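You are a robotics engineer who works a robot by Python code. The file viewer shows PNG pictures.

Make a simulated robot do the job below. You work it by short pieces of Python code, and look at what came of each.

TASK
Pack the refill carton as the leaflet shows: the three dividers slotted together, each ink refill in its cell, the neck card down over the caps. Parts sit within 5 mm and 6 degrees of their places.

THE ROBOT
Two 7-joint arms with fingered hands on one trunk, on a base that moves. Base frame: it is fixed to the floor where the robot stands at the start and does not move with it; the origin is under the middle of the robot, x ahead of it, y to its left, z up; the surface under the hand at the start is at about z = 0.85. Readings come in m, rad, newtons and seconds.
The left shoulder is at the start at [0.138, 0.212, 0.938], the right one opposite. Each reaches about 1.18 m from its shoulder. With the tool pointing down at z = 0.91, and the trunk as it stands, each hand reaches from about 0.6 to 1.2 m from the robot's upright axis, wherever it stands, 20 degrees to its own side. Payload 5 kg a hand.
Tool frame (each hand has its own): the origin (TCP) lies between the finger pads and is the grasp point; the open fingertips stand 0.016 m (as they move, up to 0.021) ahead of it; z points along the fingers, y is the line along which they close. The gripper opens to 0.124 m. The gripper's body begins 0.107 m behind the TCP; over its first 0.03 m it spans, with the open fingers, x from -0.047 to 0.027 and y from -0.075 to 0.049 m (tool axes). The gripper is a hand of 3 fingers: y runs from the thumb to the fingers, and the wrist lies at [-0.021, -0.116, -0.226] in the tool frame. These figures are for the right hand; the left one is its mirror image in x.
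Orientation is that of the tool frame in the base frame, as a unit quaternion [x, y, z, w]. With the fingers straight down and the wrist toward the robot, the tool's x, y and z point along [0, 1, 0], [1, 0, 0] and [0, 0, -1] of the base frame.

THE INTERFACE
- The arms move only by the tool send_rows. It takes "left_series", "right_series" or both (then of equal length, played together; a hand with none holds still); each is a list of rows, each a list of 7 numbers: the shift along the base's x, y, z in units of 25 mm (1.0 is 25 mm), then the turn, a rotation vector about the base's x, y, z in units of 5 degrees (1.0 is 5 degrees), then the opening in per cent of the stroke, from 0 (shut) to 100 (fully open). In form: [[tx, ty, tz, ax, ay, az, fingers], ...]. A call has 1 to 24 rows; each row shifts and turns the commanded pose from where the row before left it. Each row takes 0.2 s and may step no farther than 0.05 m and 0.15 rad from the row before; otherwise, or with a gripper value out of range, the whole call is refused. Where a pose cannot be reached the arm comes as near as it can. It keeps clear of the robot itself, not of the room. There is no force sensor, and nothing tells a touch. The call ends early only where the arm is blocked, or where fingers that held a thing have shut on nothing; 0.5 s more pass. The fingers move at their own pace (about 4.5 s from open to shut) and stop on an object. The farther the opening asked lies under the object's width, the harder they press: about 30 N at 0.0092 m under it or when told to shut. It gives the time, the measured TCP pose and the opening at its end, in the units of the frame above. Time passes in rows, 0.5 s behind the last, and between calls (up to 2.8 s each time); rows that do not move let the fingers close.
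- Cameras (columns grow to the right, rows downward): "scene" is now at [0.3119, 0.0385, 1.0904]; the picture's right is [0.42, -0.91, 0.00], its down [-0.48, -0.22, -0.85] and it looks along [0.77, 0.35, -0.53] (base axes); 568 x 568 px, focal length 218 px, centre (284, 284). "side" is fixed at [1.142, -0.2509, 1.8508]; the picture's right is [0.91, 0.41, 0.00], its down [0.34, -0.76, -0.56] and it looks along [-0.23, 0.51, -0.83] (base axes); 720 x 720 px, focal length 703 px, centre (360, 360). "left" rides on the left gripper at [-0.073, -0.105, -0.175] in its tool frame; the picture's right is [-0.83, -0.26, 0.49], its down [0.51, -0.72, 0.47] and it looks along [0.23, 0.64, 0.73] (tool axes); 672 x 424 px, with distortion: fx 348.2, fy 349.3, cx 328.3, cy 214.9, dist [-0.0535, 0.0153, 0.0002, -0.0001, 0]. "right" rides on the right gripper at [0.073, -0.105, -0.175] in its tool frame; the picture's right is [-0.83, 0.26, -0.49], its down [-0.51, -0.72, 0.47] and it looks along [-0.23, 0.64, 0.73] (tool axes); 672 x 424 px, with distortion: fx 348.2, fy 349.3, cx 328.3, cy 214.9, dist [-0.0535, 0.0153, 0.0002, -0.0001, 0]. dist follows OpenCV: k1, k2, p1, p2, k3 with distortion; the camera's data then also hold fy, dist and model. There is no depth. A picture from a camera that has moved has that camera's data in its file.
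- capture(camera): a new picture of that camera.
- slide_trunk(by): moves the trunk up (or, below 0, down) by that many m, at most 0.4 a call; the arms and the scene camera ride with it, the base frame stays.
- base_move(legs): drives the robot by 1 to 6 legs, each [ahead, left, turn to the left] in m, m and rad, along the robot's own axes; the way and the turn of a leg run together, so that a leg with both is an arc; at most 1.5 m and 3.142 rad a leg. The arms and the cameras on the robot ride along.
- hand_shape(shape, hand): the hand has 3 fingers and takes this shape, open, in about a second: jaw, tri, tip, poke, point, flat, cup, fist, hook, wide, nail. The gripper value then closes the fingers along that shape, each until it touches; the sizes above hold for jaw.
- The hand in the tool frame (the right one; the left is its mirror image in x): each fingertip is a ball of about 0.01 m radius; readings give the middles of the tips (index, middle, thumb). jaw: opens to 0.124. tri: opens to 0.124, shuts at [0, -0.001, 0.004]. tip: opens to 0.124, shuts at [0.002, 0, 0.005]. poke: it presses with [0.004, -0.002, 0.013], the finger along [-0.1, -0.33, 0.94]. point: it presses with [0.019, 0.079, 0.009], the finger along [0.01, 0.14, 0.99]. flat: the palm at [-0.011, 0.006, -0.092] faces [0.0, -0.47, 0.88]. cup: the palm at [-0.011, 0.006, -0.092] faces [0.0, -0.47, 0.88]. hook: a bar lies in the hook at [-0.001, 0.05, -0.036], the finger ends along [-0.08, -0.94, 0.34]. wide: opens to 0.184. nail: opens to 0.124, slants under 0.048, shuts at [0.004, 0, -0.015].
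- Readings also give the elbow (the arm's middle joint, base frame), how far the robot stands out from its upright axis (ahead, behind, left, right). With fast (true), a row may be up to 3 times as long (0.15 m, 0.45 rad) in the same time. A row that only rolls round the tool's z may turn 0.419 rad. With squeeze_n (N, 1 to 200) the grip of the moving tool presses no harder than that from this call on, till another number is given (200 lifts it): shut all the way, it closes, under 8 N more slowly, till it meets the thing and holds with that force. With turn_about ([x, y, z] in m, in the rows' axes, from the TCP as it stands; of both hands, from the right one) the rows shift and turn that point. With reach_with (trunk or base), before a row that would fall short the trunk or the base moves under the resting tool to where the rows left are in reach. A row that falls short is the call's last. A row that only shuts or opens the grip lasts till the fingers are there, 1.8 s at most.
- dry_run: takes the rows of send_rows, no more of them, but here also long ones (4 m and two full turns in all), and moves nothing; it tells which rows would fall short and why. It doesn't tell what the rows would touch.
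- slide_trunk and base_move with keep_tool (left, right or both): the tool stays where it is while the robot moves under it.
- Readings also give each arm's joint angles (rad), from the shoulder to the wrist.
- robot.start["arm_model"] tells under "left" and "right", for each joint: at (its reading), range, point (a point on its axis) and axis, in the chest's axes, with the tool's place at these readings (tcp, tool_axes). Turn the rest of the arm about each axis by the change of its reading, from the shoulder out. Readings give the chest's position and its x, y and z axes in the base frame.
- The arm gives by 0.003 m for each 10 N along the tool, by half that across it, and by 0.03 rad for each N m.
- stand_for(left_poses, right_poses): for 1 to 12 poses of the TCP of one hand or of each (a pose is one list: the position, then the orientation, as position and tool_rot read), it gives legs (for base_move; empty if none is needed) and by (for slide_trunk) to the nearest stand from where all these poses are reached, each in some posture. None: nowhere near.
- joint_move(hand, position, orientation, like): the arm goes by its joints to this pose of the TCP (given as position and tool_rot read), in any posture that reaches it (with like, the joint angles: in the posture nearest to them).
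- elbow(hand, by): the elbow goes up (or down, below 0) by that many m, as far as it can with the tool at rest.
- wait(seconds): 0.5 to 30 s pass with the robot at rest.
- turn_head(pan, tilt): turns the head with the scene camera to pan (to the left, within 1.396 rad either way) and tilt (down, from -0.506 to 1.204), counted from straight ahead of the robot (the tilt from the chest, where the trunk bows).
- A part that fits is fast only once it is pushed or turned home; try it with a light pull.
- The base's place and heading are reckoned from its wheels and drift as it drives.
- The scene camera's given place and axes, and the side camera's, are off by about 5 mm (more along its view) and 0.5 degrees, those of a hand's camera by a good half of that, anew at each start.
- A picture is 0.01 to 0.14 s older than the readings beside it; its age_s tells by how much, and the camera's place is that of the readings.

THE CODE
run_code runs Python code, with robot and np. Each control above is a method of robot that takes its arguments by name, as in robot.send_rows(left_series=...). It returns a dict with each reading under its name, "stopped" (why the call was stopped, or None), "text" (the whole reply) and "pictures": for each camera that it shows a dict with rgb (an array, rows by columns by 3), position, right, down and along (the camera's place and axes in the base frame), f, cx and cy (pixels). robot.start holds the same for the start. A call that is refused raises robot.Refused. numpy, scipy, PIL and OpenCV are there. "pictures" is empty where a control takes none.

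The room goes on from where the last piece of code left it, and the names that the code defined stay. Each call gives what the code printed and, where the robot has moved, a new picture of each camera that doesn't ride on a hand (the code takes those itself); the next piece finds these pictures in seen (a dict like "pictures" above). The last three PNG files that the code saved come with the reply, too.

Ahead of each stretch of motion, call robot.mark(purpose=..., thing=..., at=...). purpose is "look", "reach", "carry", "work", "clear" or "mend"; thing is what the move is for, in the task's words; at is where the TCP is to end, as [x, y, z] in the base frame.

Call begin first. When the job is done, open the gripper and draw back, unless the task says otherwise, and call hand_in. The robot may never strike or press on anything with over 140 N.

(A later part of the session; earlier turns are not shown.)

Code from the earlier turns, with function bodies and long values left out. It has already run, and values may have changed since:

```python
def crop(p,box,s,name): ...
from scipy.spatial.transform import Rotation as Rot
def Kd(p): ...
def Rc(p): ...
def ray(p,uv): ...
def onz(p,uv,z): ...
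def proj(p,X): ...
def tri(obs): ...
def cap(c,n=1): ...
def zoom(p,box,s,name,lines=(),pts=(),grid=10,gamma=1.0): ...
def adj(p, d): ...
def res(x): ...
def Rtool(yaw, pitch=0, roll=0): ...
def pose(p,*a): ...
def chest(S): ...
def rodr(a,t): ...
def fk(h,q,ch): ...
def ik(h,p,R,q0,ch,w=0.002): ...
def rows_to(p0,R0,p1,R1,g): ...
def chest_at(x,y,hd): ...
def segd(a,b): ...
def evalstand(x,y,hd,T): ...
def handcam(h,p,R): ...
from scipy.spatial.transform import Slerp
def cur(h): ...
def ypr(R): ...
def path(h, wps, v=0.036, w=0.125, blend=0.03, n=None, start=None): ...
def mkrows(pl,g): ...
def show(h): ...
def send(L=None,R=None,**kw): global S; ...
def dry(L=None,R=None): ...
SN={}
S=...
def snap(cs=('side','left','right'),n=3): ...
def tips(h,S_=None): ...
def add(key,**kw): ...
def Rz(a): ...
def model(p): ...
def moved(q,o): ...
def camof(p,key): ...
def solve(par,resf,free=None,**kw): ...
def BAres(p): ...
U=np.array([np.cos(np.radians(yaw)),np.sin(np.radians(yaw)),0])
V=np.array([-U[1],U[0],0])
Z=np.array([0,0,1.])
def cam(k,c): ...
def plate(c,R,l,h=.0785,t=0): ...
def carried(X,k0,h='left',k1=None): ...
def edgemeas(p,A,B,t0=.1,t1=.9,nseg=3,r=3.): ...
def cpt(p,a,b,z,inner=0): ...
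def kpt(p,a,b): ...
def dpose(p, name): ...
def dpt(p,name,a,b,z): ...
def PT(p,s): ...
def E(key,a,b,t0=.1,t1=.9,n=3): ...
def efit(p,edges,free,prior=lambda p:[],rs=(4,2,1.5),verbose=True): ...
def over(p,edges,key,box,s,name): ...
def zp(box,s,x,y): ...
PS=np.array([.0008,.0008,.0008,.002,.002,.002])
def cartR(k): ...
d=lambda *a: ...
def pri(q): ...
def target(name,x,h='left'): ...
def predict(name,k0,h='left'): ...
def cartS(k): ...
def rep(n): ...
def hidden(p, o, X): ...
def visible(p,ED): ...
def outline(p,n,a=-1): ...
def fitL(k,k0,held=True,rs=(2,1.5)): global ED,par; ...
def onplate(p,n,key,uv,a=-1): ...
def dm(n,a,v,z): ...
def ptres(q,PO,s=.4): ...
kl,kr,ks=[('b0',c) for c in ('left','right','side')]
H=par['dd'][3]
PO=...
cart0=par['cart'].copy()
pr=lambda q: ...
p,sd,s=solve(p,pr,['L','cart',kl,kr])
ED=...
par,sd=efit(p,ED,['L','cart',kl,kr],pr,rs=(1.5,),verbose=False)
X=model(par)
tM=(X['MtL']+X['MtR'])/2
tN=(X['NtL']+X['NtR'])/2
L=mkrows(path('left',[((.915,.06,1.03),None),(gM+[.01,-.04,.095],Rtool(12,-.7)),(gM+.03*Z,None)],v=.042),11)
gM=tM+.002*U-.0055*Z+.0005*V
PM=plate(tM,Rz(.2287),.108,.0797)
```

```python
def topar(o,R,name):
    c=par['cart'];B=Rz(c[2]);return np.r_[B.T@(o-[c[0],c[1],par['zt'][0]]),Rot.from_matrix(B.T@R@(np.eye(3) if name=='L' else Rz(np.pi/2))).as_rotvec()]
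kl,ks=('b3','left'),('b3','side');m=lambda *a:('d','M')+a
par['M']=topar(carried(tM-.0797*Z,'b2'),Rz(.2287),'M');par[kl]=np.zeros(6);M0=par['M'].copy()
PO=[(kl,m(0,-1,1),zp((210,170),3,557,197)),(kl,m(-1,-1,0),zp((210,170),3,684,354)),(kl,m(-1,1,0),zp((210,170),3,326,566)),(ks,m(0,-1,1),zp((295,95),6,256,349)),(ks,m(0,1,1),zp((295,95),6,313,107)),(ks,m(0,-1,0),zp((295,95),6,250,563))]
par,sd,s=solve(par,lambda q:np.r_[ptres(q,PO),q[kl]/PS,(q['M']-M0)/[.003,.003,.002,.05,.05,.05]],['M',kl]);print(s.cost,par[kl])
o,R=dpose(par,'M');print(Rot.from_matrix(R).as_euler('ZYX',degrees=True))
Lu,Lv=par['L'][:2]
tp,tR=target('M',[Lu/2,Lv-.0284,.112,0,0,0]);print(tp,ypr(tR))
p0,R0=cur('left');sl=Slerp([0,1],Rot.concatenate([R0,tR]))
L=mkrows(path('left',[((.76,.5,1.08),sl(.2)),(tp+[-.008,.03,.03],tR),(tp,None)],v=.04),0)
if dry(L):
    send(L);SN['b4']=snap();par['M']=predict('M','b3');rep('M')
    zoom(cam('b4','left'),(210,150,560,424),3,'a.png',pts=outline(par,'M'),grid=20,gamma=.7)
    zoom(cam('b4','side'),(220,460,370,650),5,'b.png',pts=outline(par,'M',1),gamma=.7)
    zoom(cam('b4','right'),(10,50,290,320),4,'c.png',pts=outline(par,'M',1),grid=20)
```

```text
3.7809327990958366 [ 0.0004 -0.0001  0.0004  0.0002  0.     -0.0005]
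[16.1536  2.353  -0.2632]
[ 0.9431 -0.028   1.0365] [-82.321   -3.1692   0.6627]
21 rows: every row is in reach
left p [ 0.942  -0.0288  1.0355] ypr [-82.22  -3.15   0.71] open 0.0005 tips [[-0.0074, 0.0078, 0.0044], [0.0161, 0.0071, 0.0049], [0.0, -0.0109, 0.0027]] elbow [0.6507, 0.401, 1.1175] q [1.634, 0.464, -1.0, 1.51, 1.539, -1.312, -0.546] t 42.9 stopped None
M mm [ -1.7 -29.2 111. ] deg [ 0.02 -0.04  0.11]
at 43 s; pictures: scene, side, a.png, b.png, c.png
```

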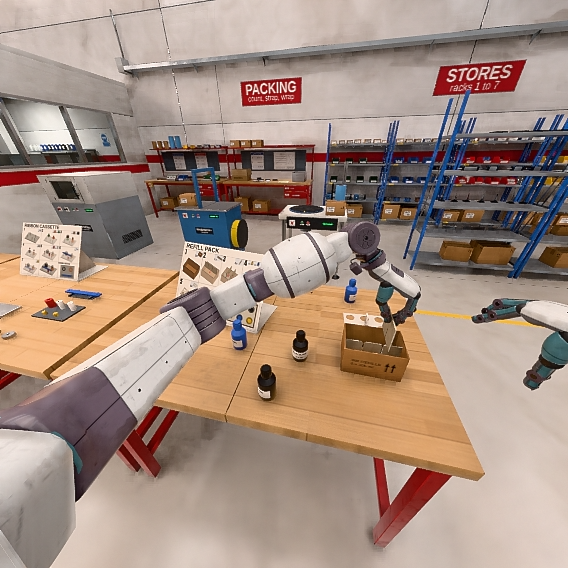

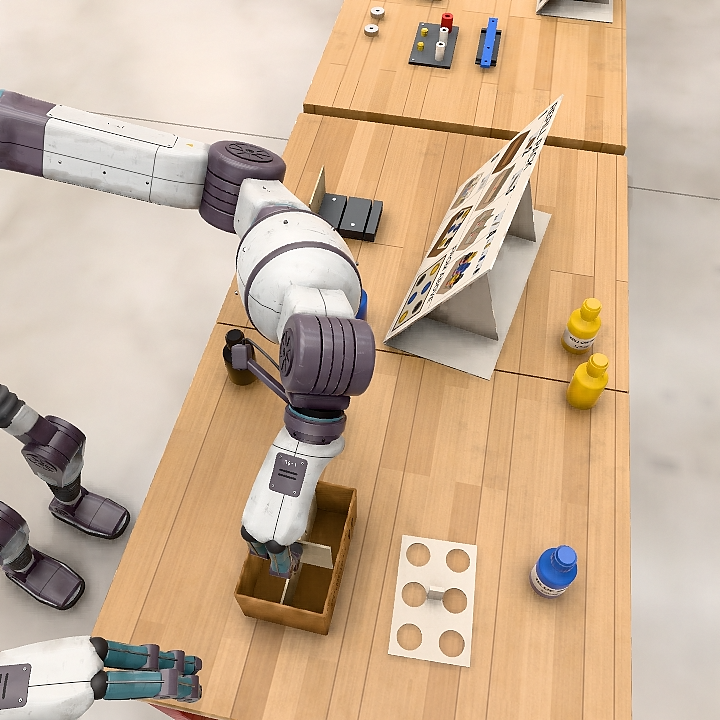

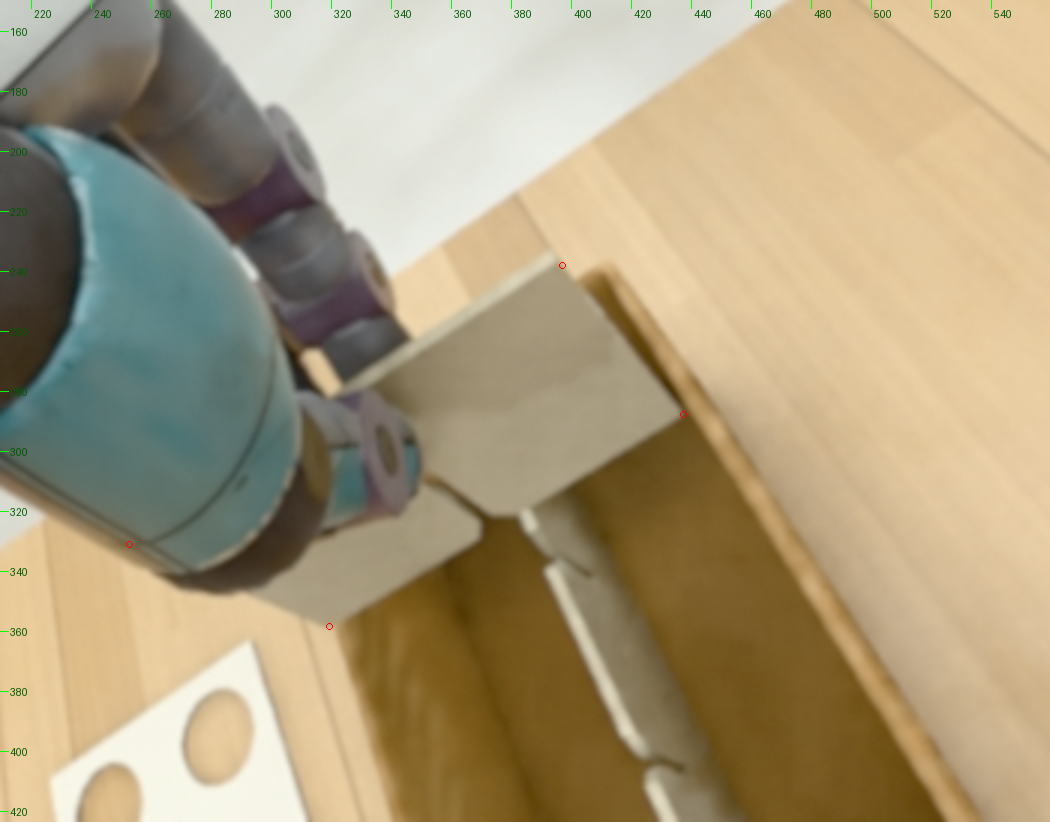

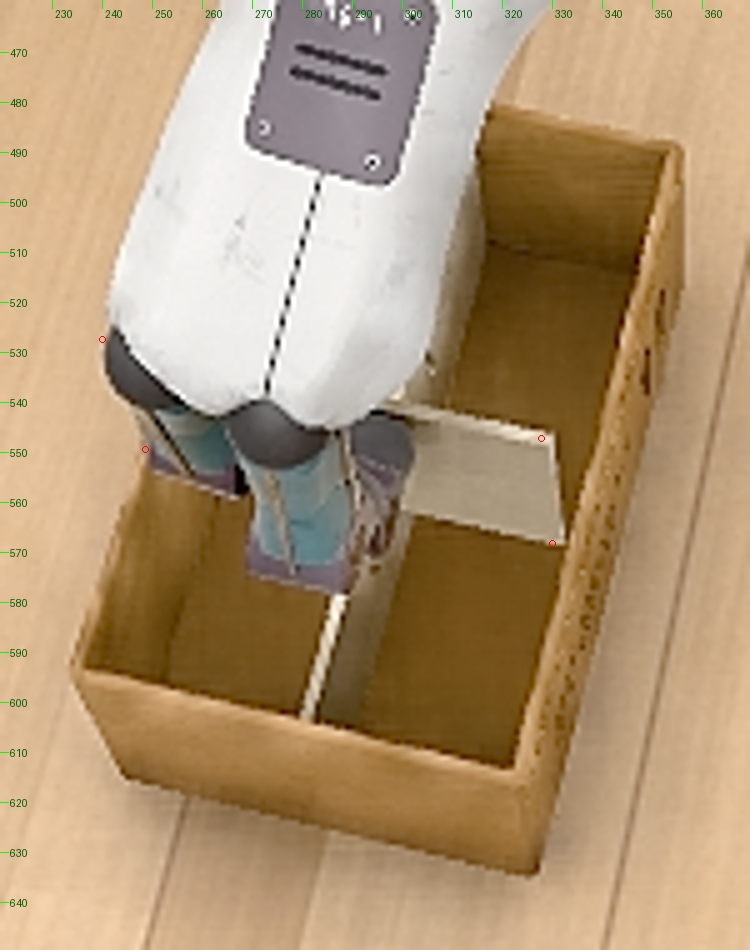

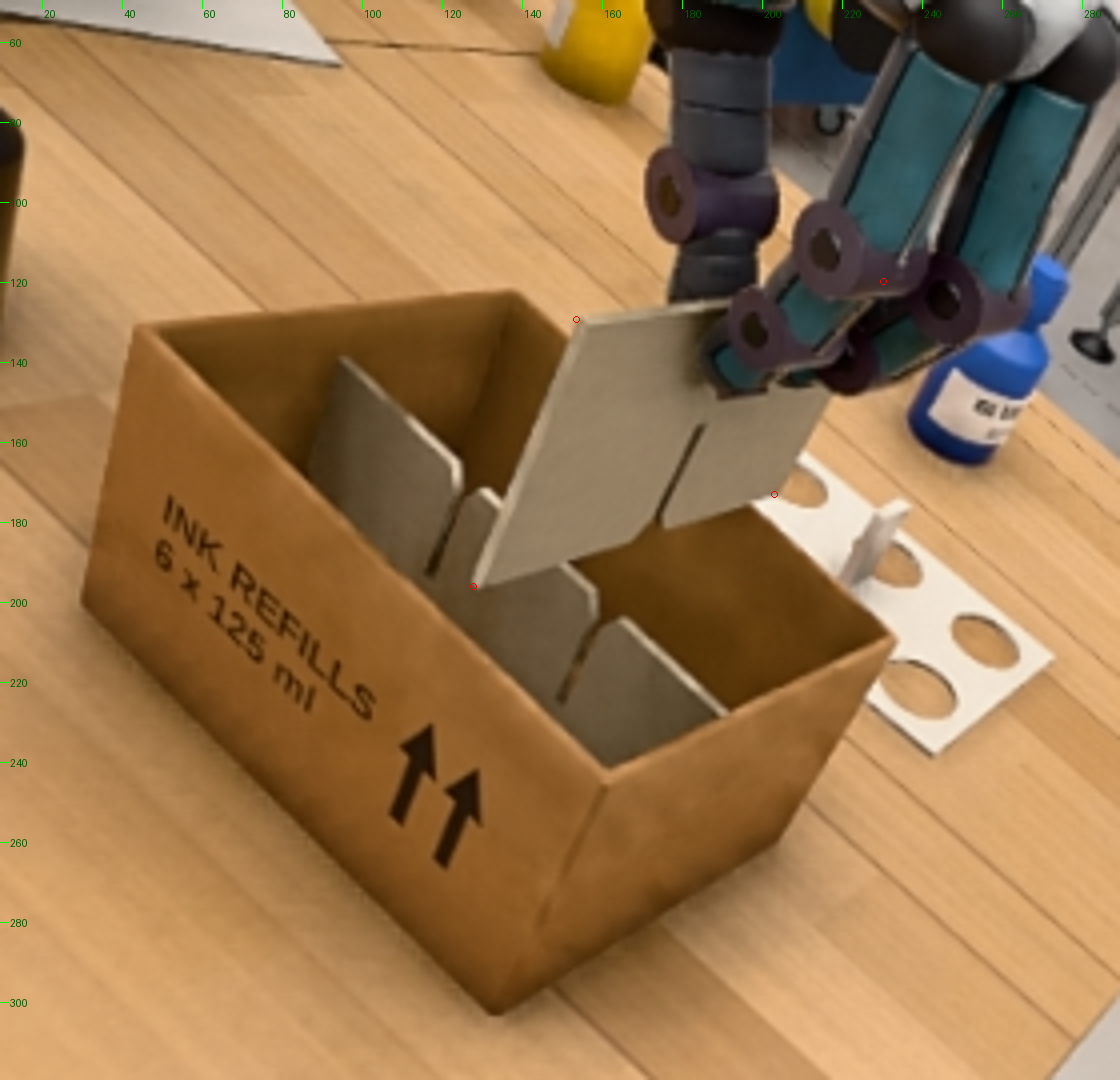

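```python
def edgesS(k,n):
    kl,kr,ks=[(k,c) for c in ('left','right','side')];m=lambda *a:('d',n)+a
    return cartR(kr)+[E(kr,('c',-1,1,1),('c',1,1,1),.1,.5),
    E(kr,m(-1,-1,0),m(-1,-1,1)),E(kr,m(1,-1,0),m(1,1,0),.05,.4,2),E(kr,m(1,-1,0),m(1,1,0),.6,.9,2),E(kr,m(1,1,0),m(1,1,1),.05,.45,2),E(kr,m(-1,-1,1),m(-1,1,1),.03,.24,1),
    E(kl,m(-1,-1,0),m(-1,-1,1)),E(kl,m(-1,1,0),m(-1,1,1),.05,.45,2),E(kl,m(-1,-1,0),m(-1,1,0),.05,.3,2),E(kl,m(-1,-1,0),m(-1,1,0),.6,.95,2),E(kl,m(-1,-1,1),m(-1,1,1),.03,.33,2),
    E(kl,('c',-1,-1,1),('c',-1,1,1),.1,.75),E(kl,('c',1,-1,1),('c',1,1,1),.45,.8,2),E(kl,('k',-1,-1),('k',1,-1)),E(kl,('k',-1,-1),('k',-1,1),.05,.6),
    E(ks,m(-1,1,0),m(-1,1,1),n=2),E(ks,m(1,-1,0),m(1,1,0),.68,.97,2),E(ks,m(-1,-1,1),m(-1,1,1),.78,.97,2)]
def fitS(k,n,k0,PO=(),rs=(3.5,2,1.5),extra=(),verbose=False,sig=(.003,.05)):
    global par,ED
    kl,kr,ks=[(k,c) for c in ('left','right','side')];p=dict(par);p[kl]=par.get((k0,'left'),np.zeros(6)).copy();p[kr]=par[('b0','right')].copy()
    ED=visible(p,edgesS(k,n)+list(extra));x0=p[n].copy()
    pr=lambda q:np.r_[q[kl]/PS,q[kr]/PS,(q[n]-x0)/np.repeat(sig,3),ptres(q,PO) if PO else []]
    if PO: p,sd,s=solve(p,pr,[n,kl])
    par,sd=efit(p,ED,[n,kl,kr],pr,rs=rs,verbose=verbose)
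    rep(n);print('sd',sd[n][:3]*1000,np.degrees(sd[n][3:]),par[kl],par[kr])
    if PO: print(ptres(par,PO,1).round(1))
kl,kr,ks=[('b4',c) for c in ('left','right','side')]
zl=lambda x,y:zp((210,150),3,x,y);zs=lambda x,y:zp((220,460),5,x,y);zr=lambda x,y:zp((10,50),4,x,y)
PO=[(kl,dm('L',0,-.0221,H),zl(551,567)),(kl,dm('L',0,.0347,H),zl(651,783)),(kl,('k',-1,-1),zl(251,641)),(kl,('k',1,-1),zl(49,777)),(kl,m(-1,-1,0),zl(683,414)),(kl,m(-1,1,0),zl(327,628)),
(ks,m(0,1,1),zs(553,438)),(ks,m(1,1,0),zs(566,546)),(kr,m(1,-1,0),zr(478,588)),(kr,m(0,-1,1),zr(580,319)),(kr,m(1,1,0),zr(779,495))]
fitS('b4','M','b4',PO)
over(par,ED,kl,(210,150,560,424),3,'a.png');over(par,ED,kr,(90,100,250,230),6,'b.png')
```

```text
M mm [  0.8 -29.  110.9] deg [ 1.01 -0.19  0.28]
sd [0.1434 0.1267 0.2195] [0.1246 0.136  0.1068] [-0.0016  0.0013  0.0018 -0.0018  0.     -0.0014] [ 0.0001 -0.0003  0.0004  0.0018  0.0005  0.0014]
[ 0.7  0.   1.   0.6 -0.5 -0.5  0.5  0.4  0.3  0.4  0.4 -0.1 -0.3  0.2 -0.7 -0.2  0.5  0.4  0.5  0.9 -0.4  0.2]
at 43 s; pictures: a.png, b.png
```

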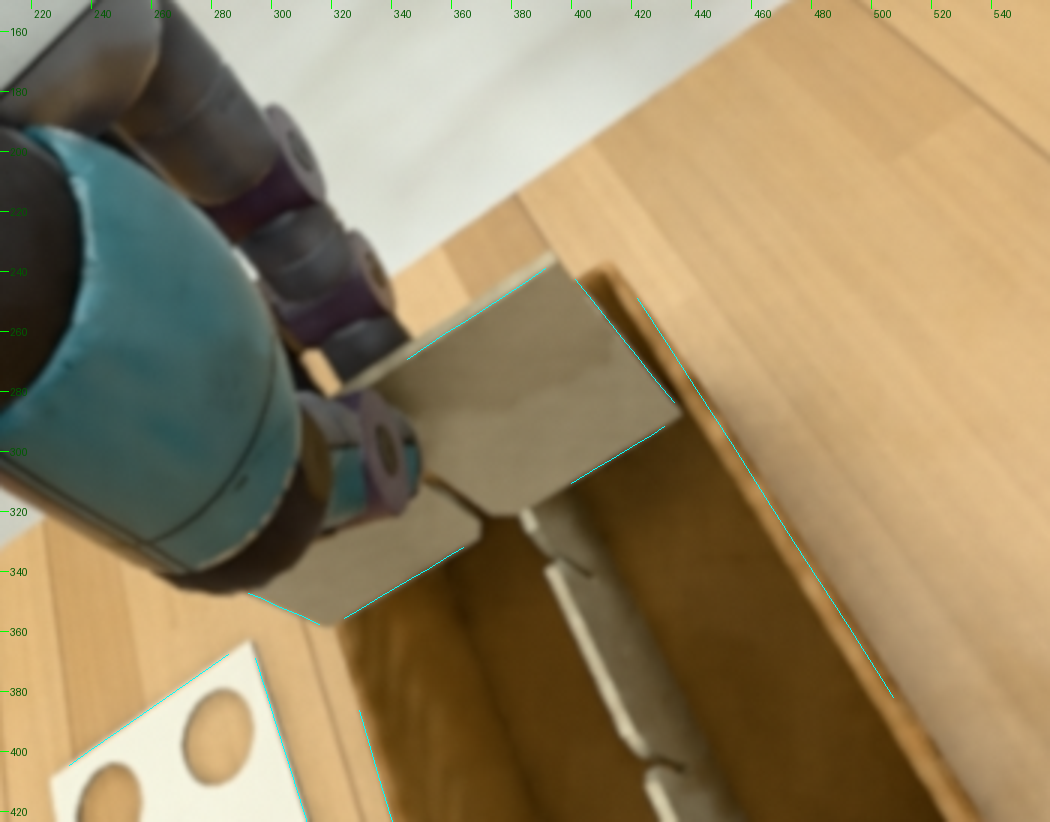

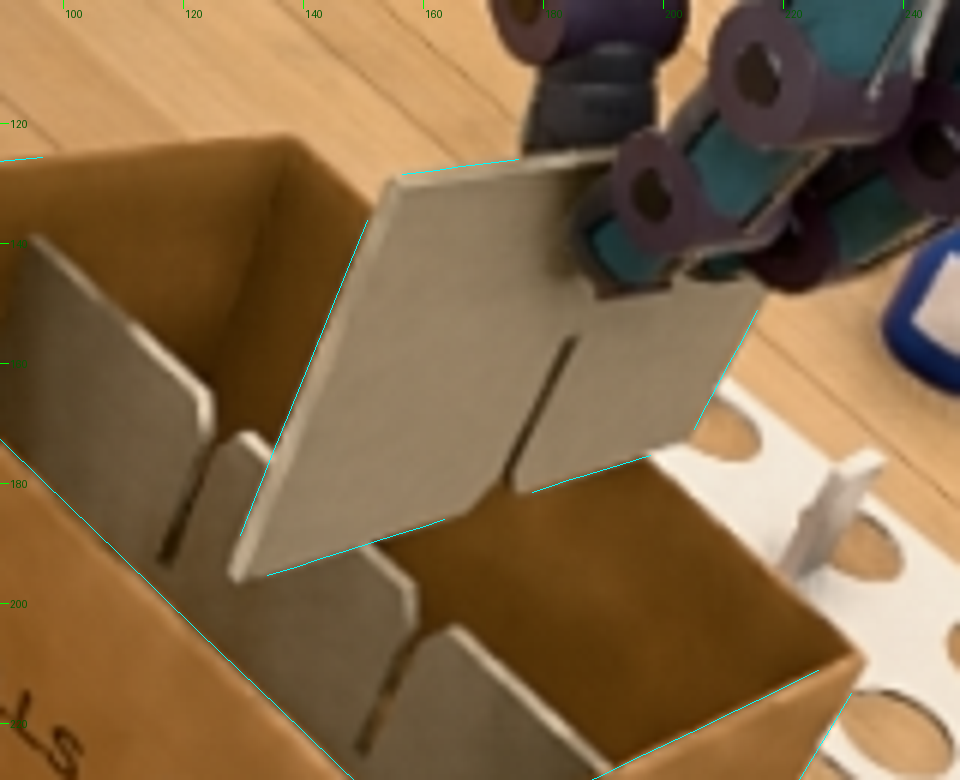

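```python
a=target('M',[-.0003,-.0287,.103,0,0,0]);b=target('M',[-.0005,-.0287,.089,0,0,0])
send(mkrows(path('left',[a,b],v=.005,blend=.002),0))
SN['b5']=snap();par['M']=predict('M','b4');rep('M')
def Ledges(k): 
    kl=(k,'left');return [E(kl,dm('L',1,-.02,H),dm('L',1,.02,H),n=2),E(kl,dm('L',1,.036,H),dm('L',1,.046,H),n=1)]
fitS('b5','M','b4',extra=Ledges('b5'),rs=(2.5,1.5))
over(par,ED,('b5','left'),(210,150,560,424),2.5,'a.png');over(par,ED,('b5','right'),(90,100,250,230),5,'b.png')
```

```text
left p [ 0.9403 -0.0267  1.013 ] ypr [-82.67  -3.71   0.57] open 0.0005 tips [[-0.0074, 0.0078, 0.0044], [0.0161, 0.0071, 0.0049], [0.0, -0.0109, 0.0027]] elbow [0.6432, 0.405, 1.1019] q [1.599, 0.471, -0.998, 1.511, 1.538, -1.292, -0.576] t 44.5 stopped None
M mm [ -0.6 -27.4  88.3] deg [ 0.46 -0.01 -0.18]
M mm [ -1.2 -27.6  88.8] deg [ 0.34  0.42 -0.07]
sd [0.2166 0.1676 0.291 ] [0.1395 0.2214 0.1262] [-0.0008  0.0002  0.0029 -0.003  -0.0007 -0.0019] [ 0.0005 -0.0005  0.0001  0.0015  0.0002  0.0013]
at 45 s; pictures: scene, side, a.png, b.png
```

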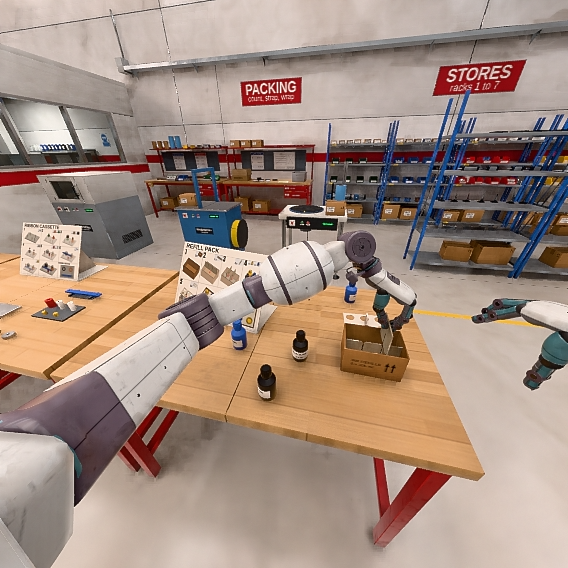

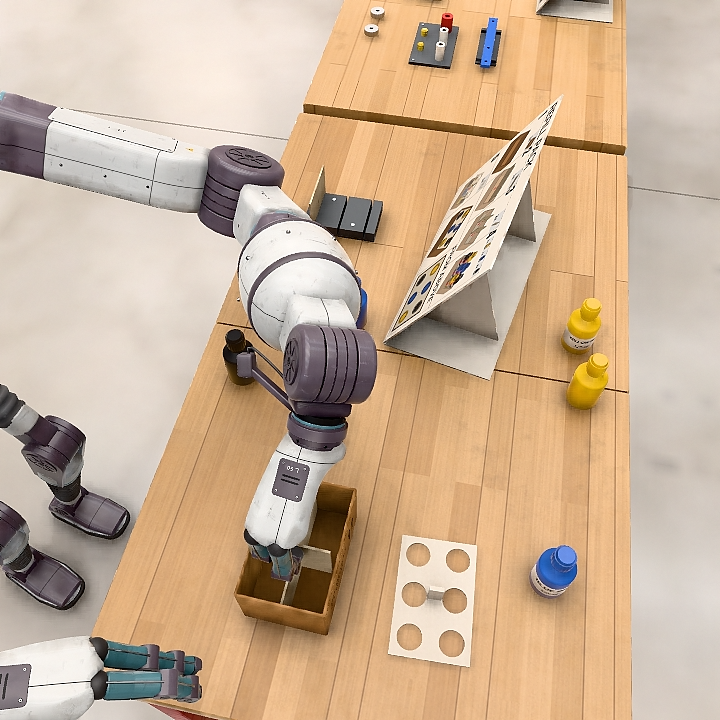

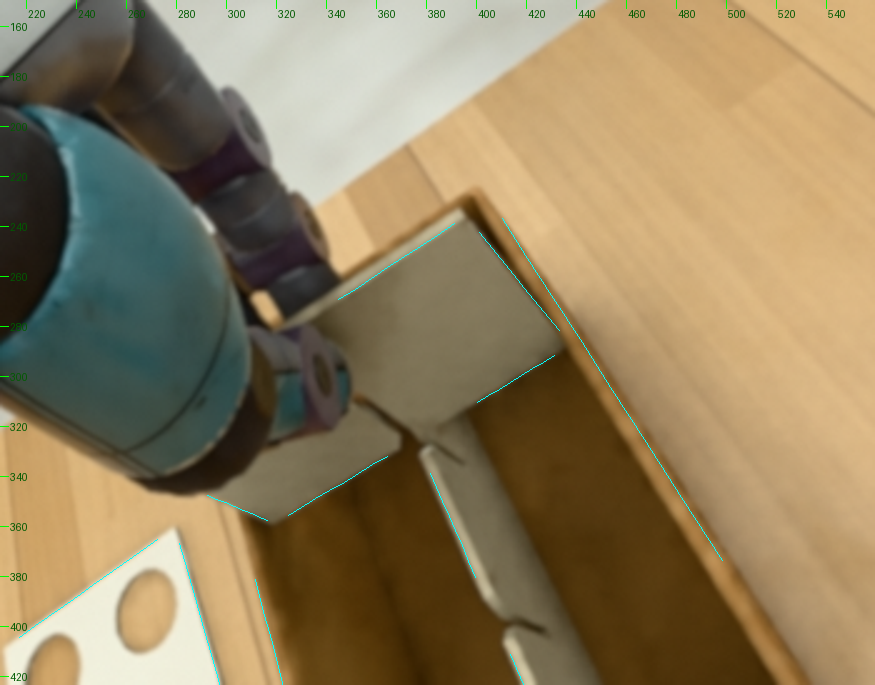

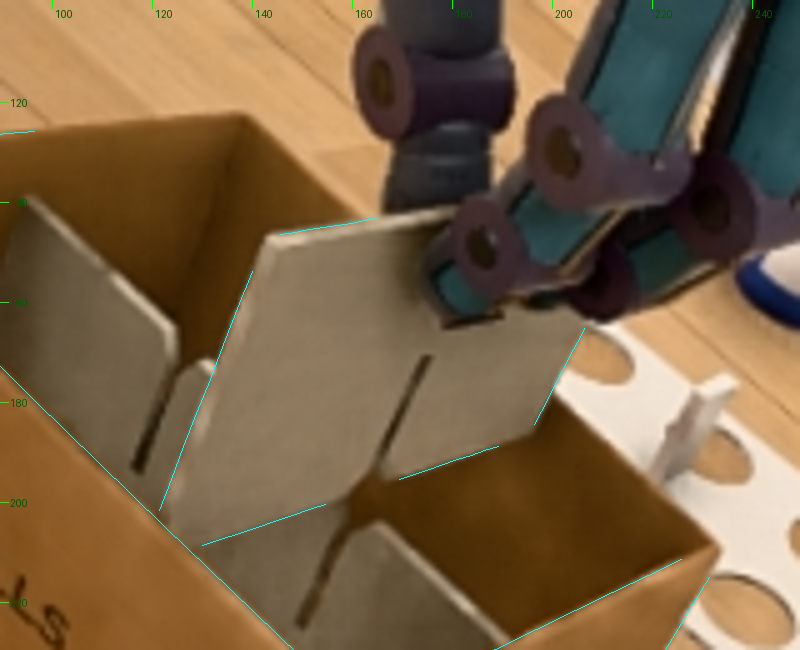

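```python
a=target('M',[-.0008,-.0285,.08,0,0.003,0]);b=target('M',[-.0008,-.0285,.0285,0,0.003,0])
send(mkrows(path('left',[a,b],v=.0055,blend=.002),0))
SN['b6']=snap();par['M']=predict('M','b5');rep('M')
par[('b6','left')]=par[('b5','left')];par[('b6','right')]=par[('b5','right')]
zoom(cam('b6','left'),(210,150,560,424),2.5,'a.png',pts=outline(par,'M'),grid=20,gamma=.7)
zoom(cam('b6','right'),(80,110,250,250),5,'c.png',pts=outline(par,'M',1)+outline(par,'L',0),grid=20,gamma=.7)
```

```text
left p [ 0.9413 -0.0272  0.9526] ypr [-82.67  -4.28   0.53] open 0.0011 tips [[-0.0074, 0.0078, 0.0044], [0.0161, 0.0064, 0.004], [0.0, -0.0109, 0.0027]] elbow [0.6311, 0.4066, 1.0735] q [1.529, 0.473, -1.021, 1.492, 1.51, -1.223, -0.63] t 47.5 stopped None
M mm [ -0.4 -29.   28.4] deg [-0.23  0.5  -0.07]
at 48 s; pictures: scene, side, a.png, c.png
```

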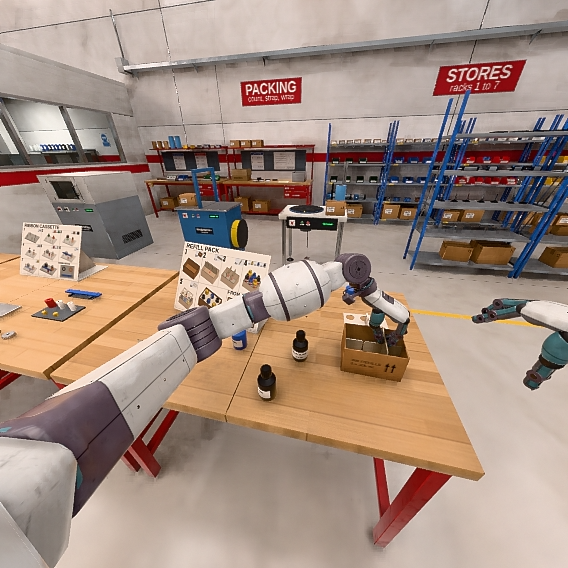

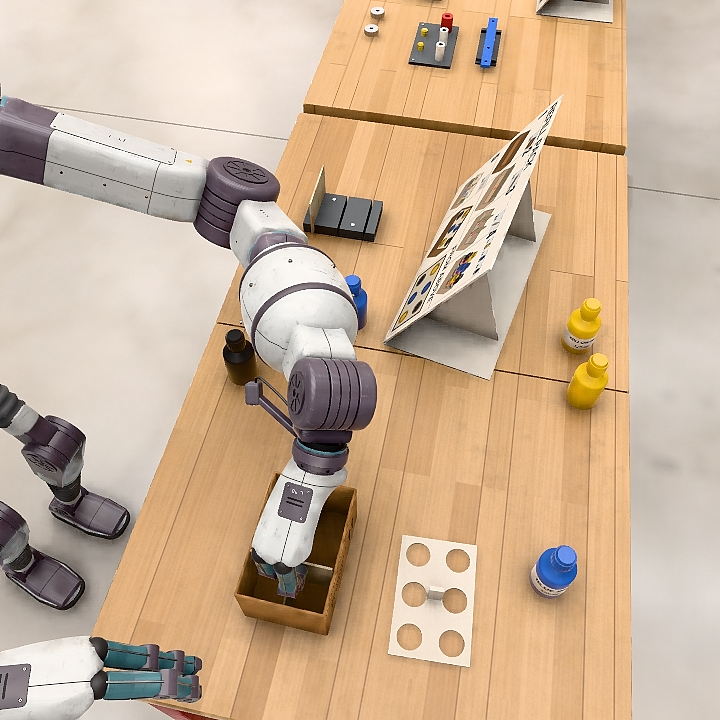

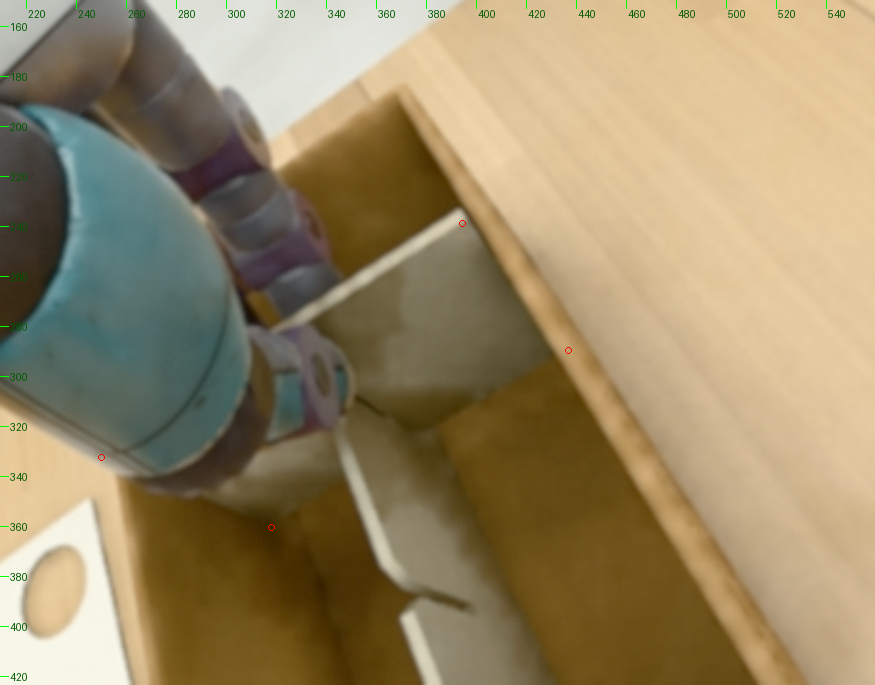

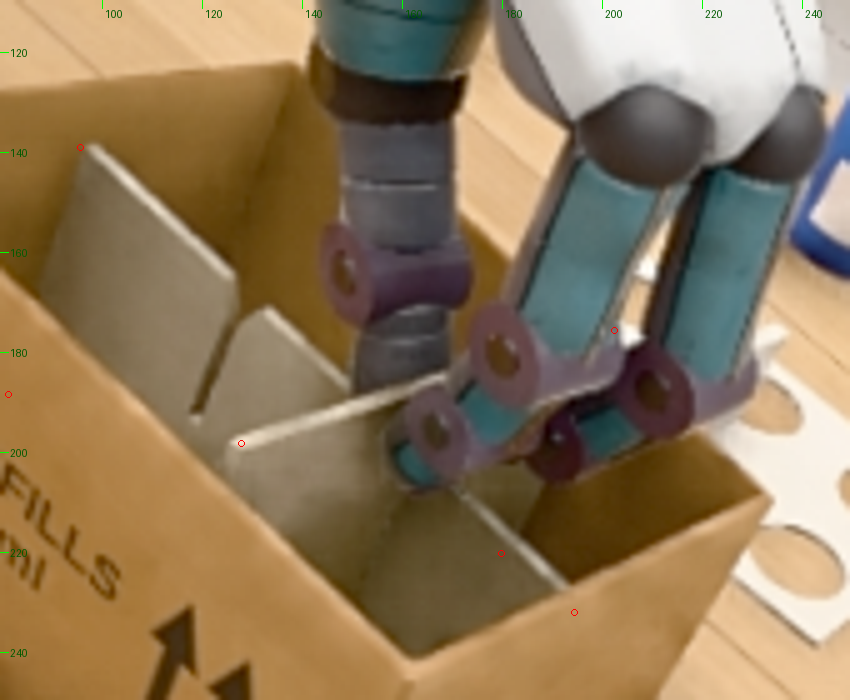

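```python
robot.mark(purpose='clear',thing='first short divider',at=[0.941,-0.027,0.99])
send([[0]*6+[11]]+[[0,0,z/.025,0,0,0,11] for z in (.006,.012,.012,.006)])
SN['b7']=snap(n=4)
par[('b7','left')]=par[('b5','left')];par[('b7','right')]=par[('b5','right')];par['M']=np.array([-.0008,-.0287,.0043,0,0,0])
zoom(cam('b7','left'),(210,150,560,424),3,'a.png',pts=outline(par,'M'),grid=20,gamma=.7)
zoom(cam('b7','side'),(220,460,370,650),5,'b.png',pts=outline(par,'M',1),gamma=.7)
zoom(cam('b7','right'),(80,110,250,250),6,'c.png',pts=outline(par,'M',1)+outline(par,'L',0),grid=20,gamma=.7)
```

```text
left p [ 0.9411 -0.028   0.9886] ypr [-82.67  -4.28   0.53] open 0.0139 tips [[-0.0077, 0.0163, 0.0044], [0.0144, 0.0175, 0.004], [0.0, -0.0185, 0.0043]] elbow [0.637, 0.4048, 1.0921] q [1.566, 0.471, -1.002, 1.508, 1.524, -1.262, -0.597] t 49.7 stopped None
at 50 s; pictures: scene, side, a.png, b.png, c.png
```

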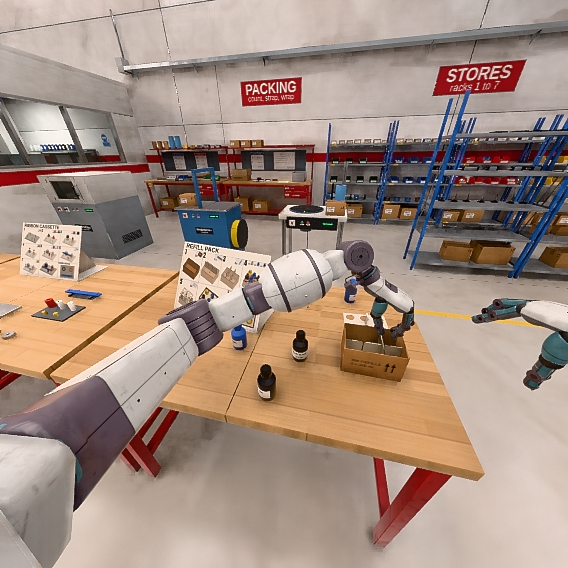

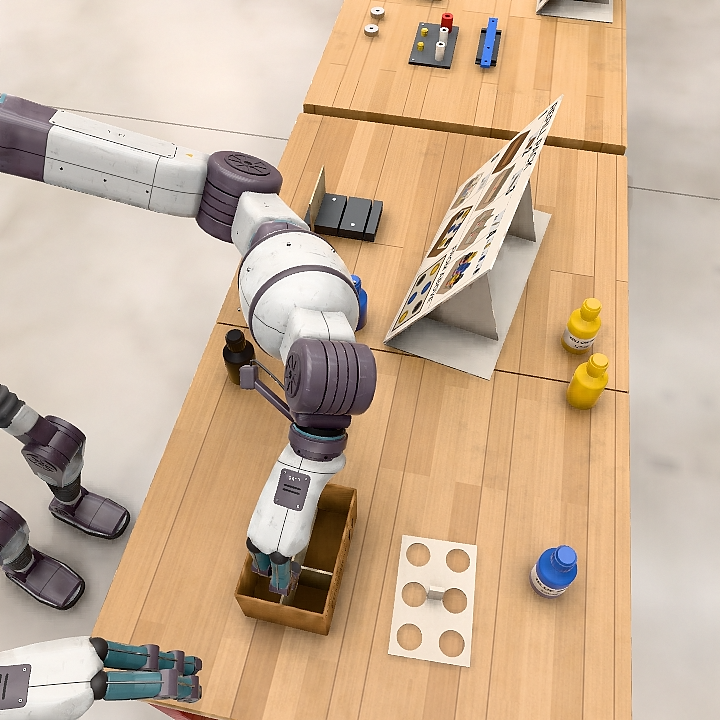

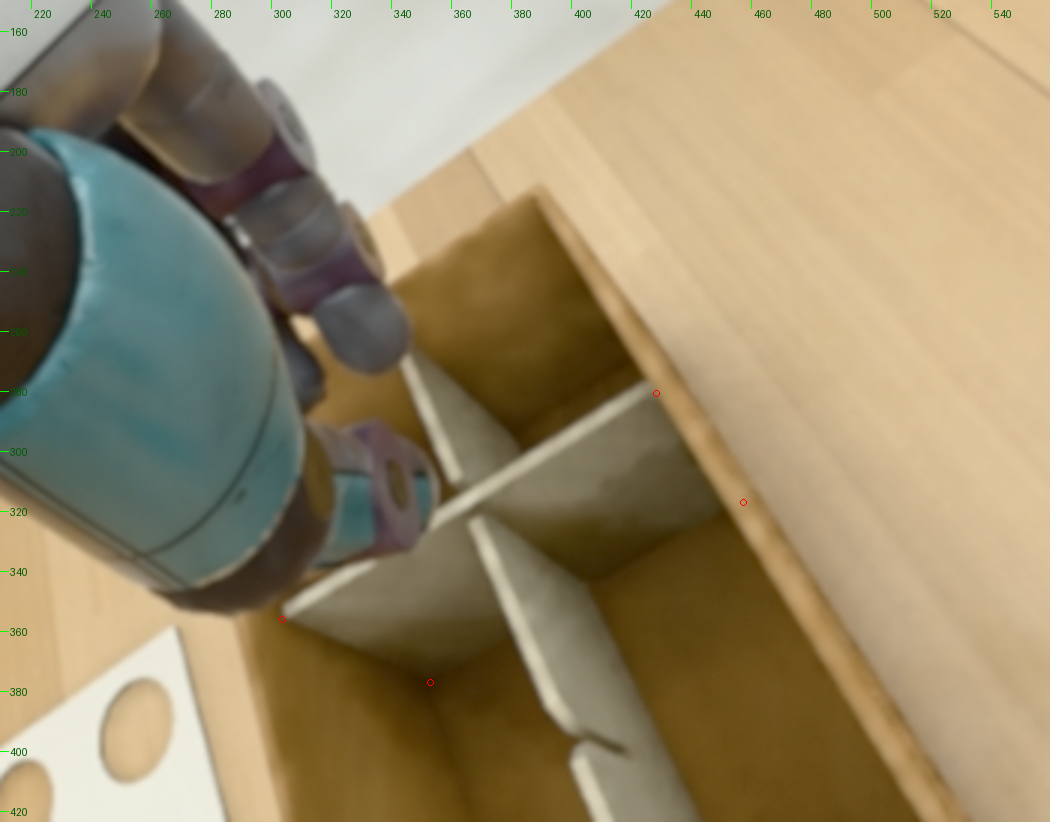

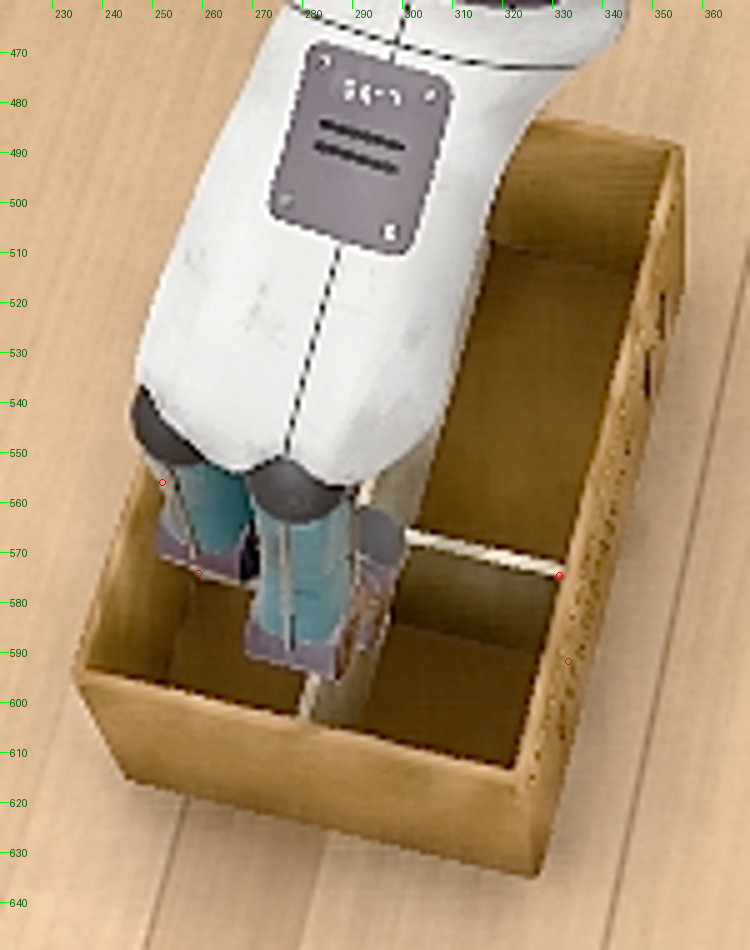

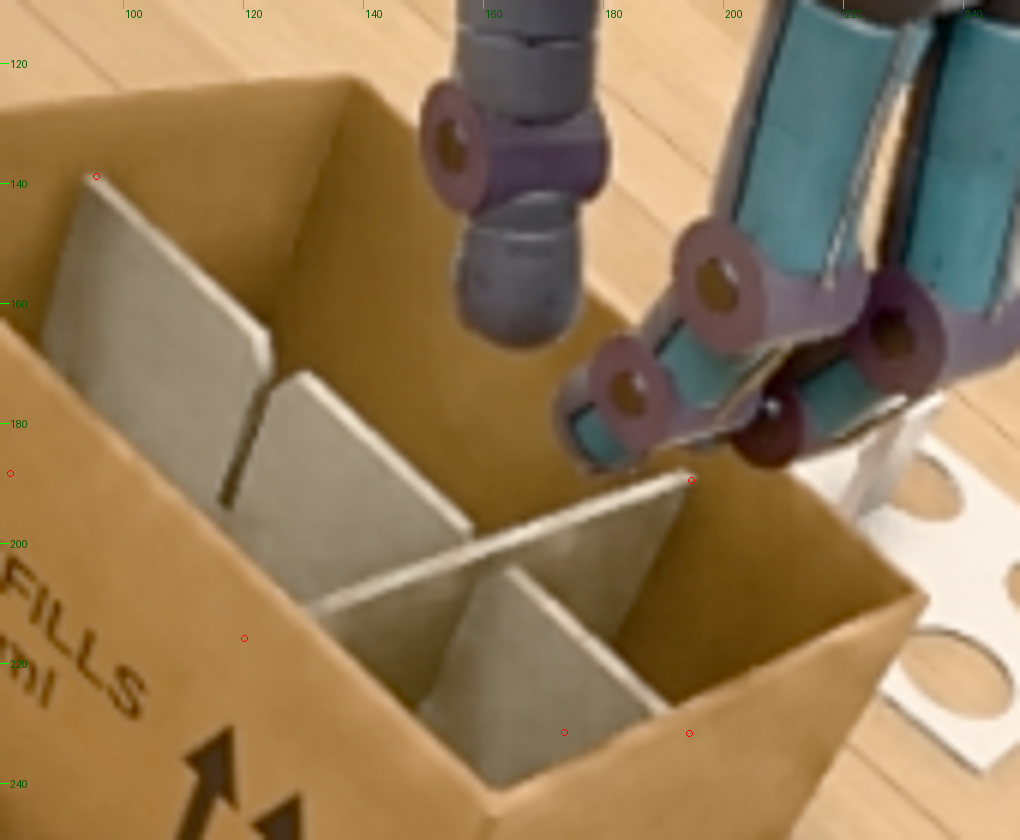

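```python
gN=tN+.0025*U-.0055*Z+.0005*V
robot.mark(purpose='reach',thing='second short divider',at=gN.tolist())
p0,R0=cur('left');Rg=Rtool(11,-1.2);sl=Slerp([0,1],Rot.concatenate([R0,Rg]))
L=mkrows(path('left',[((.92,.04,1.025),sl(.1)),(gN+[.012,-.04,.09],Rg),(gN+.025*Z,None)],v=.042),11)
if dry(L):
    send(L);SN['c1']=snap(('side','left'))
    zoom(cam('c1','left'),(250,170,560,424),2.5,'a.png',lines=[plate(tN,Rz(.2287),.108,.0797)],pts=list(tips('left')),grid=20)
    zoom(cam('c1','side'),(275,135,400,260),5,'b.png',pts=list(tips('left')))
```

```text
21 rows: every row is in reach
left p [0.6515 0.6311 0.9556] ypr [11.03 -1.38 -0.05] open 0.0138 tips [[-0.0077, 0.0163, 0.0044], [0.0144, 0.0175, 0.004], [0.0, -0.0185, 0.0043]] elbow [0.138, 0.665, 1.3818] q [1.176, 1.965, -1.183, 2.108, 1.124, -0.497, 0.752] t 54.3 stopped None
at 54 s; pictures: scene, side, a.png, b.png
```

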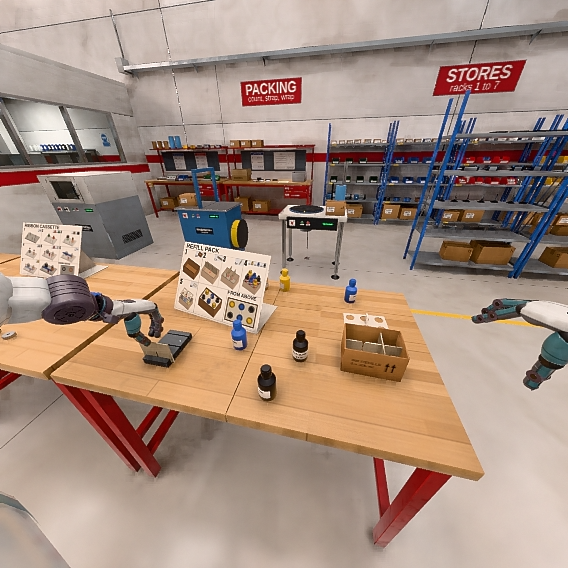

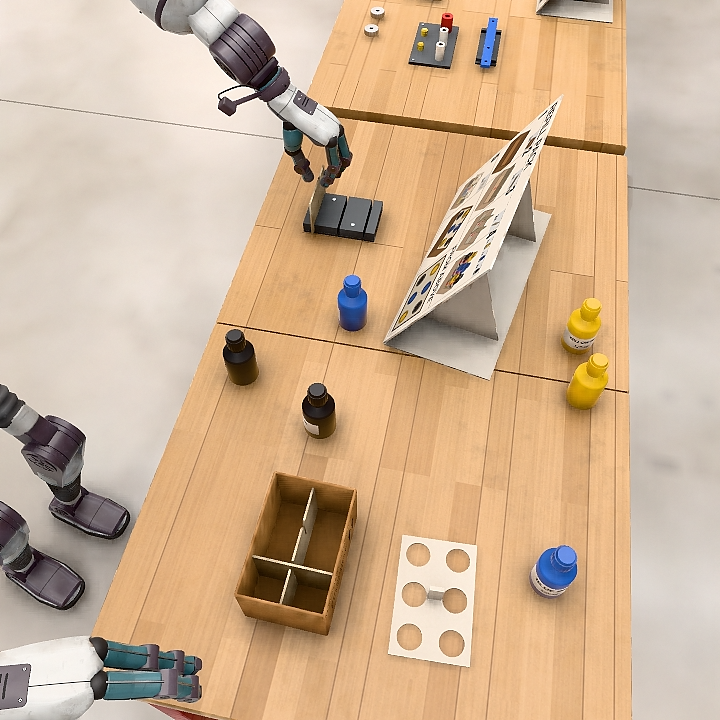

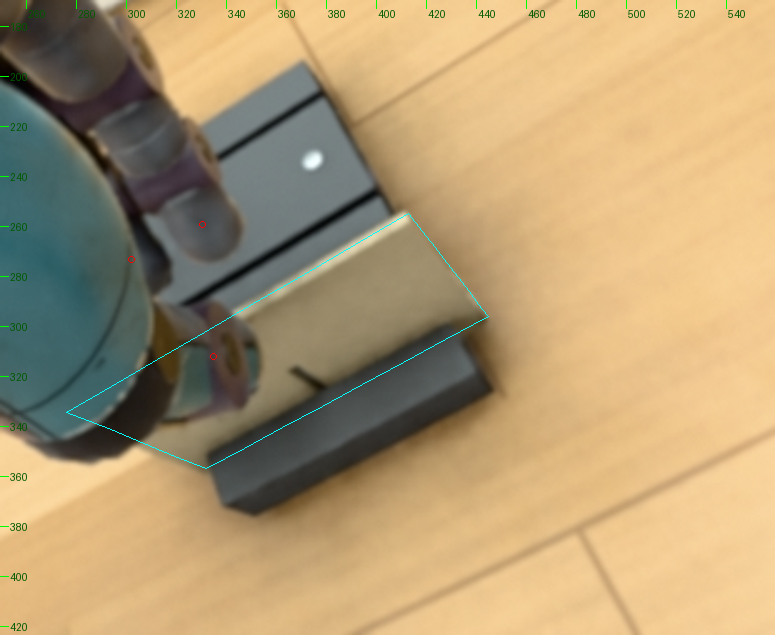

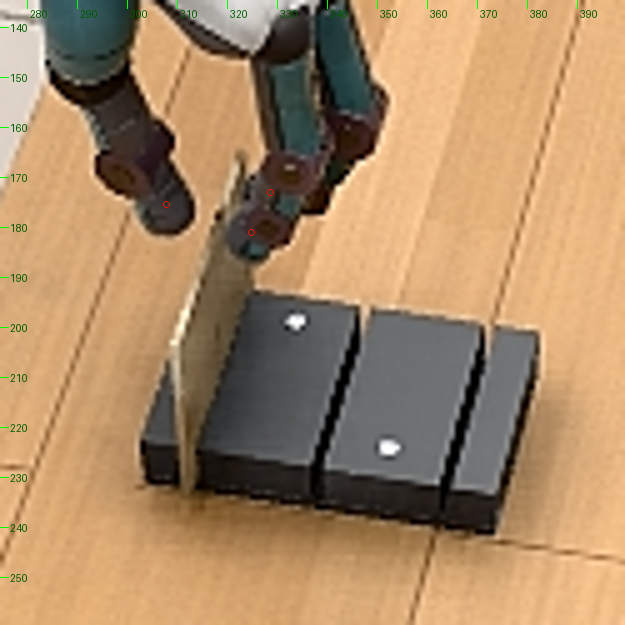

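```python
gN=tN+.0018*U-.006*Z+.0005*V
send(mkrows(path('left',[(gN,Rg)],v=.01),11)+[[0]*6+[0],[0]*6+[0]],squeeze_n=15)
SN['c2']={'S':dict(S)}
robot.mark(purpose='carry',thing='second short divider',at=[0.932,0.03,0.95])
send([[0,0,z/.025,0,0,0,0] for z in (.004,.008,.012,.018,.026,.026,.02,.01)])
SN['c3']=snap()
PN=plate(tN,Rz(.2287),.108,.0797)
zoom(cam('c3','left'),(210,170,520,424),3,'a.png',pts=list(carried(PN,'c2')),grid=20)
zoom(cam('c3','side'),(275,95,400,220),6,'b.png',pts=list(carried(PN,'c2')))
def gridedges(k,names=('L','M')):
    kr,ks=(k,'right'),(k,'side');o=cartR(kr)+cartS(ks)+[E(kr,('c',-1,1,1),('c',1,1,1))]
    for a in (-1,1):
        o+=[E(ks,d(a,1,1),d(a,-1,1),t0,t1,1) for t0,t1 in ((.03,.27),(.4,.6),(.73,.92))]+[E(kr,d(a,1,1),d(a,-1,1),t0,t1,1) for t0,t1 in ((.03,.27),(.4,.6),(.73,.92))]
        for n in names[1:]:
            o+=[E(ks,('d',n,a,-1,1),('d',n,a,1,1),t0,t1,2) for t0,t1 in ((.05,.42),(.58,.95))]+[E(kr,('d',n,a,-1,1),('d',n,a,1,1),t0,t1,1) for t0,t1 in ((.22,.42),(.58,.95))]
    o+=[E(ks,d(1,1,0),d(1,-1,0),.05,.15,1)]+[E(ks,('d',n,1,-1,0),('d',n,1,1,0),.6,.85,1) for n in names[1:]]
    return o
def fitgrid(k,names):
    global par
    kr=(k,'right');par[kr]=par[('b0','right')].copy();p=dict(par)
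    par,sd=efit(p,gridedges(k,names),list(names)+['cart',kr],lambda q:np.r_[q[kr]/PS,(q['cart'][3:]-cart0[3:])/.00005,np.concatenate([np.r_[(q[n][2]-.0043)/.0003,q[n][3:5]/.004] for n in names]),[(q[n][0]-q['L'][0]+q['L'][5]*q[n][1])/.0003 for n in names[1:]],[(abs(q[n][1]-q['L'][1])-.0284)/.0003 for n in names[1:]]],rs=(1.5,1.2),verbose=False)
    for n in names:rep(n)
    print(par['cart'][:2],np.degrees(par['cart'][2]))
fitgrid('c3',('L','M'))
```

```text
left p [0.6514 0.6323 0.9296] ypr [10.96 -0.9  -0.  ] open 0.0 tips [[-0.0081, 0.0101, 0.0049], [0.0161, 0.0097, 0.0036], [0.0003, -0.0088, 0.0034]] elbow [0.1474, 0.6704, 1.3684] q [1.199, 1.932, -1.236, 2.093, 1.07, -0.49, 0.782] t 57.0 stopped None
left p [0.6515 0.6305 1.0512] ypr [10.96 -0.98  0.07] open 0.0 tips [[-0.0078, 0.0092, 0.0049], [0.0161, 0.0097, 0.0036], [0.0003, -0.0088, 0.0034]] elbow [0.1108, 0.6482, 1.4148] q [1.199, 2.054, -1.014, 2.124, 1.431, -0.621, 0.541] t 59.0 stopped None
L mm [-1.8 -0.5  4.6] deg [-0.02 -0.22  0.19]
M mm [ -1.7 -28.9   4.4] deg [-0.02 -0.01  0.29]
[0.9383 0.0014] 11.715635468370674
at 59 s; pictures: scene, side, a.png, b.png
```

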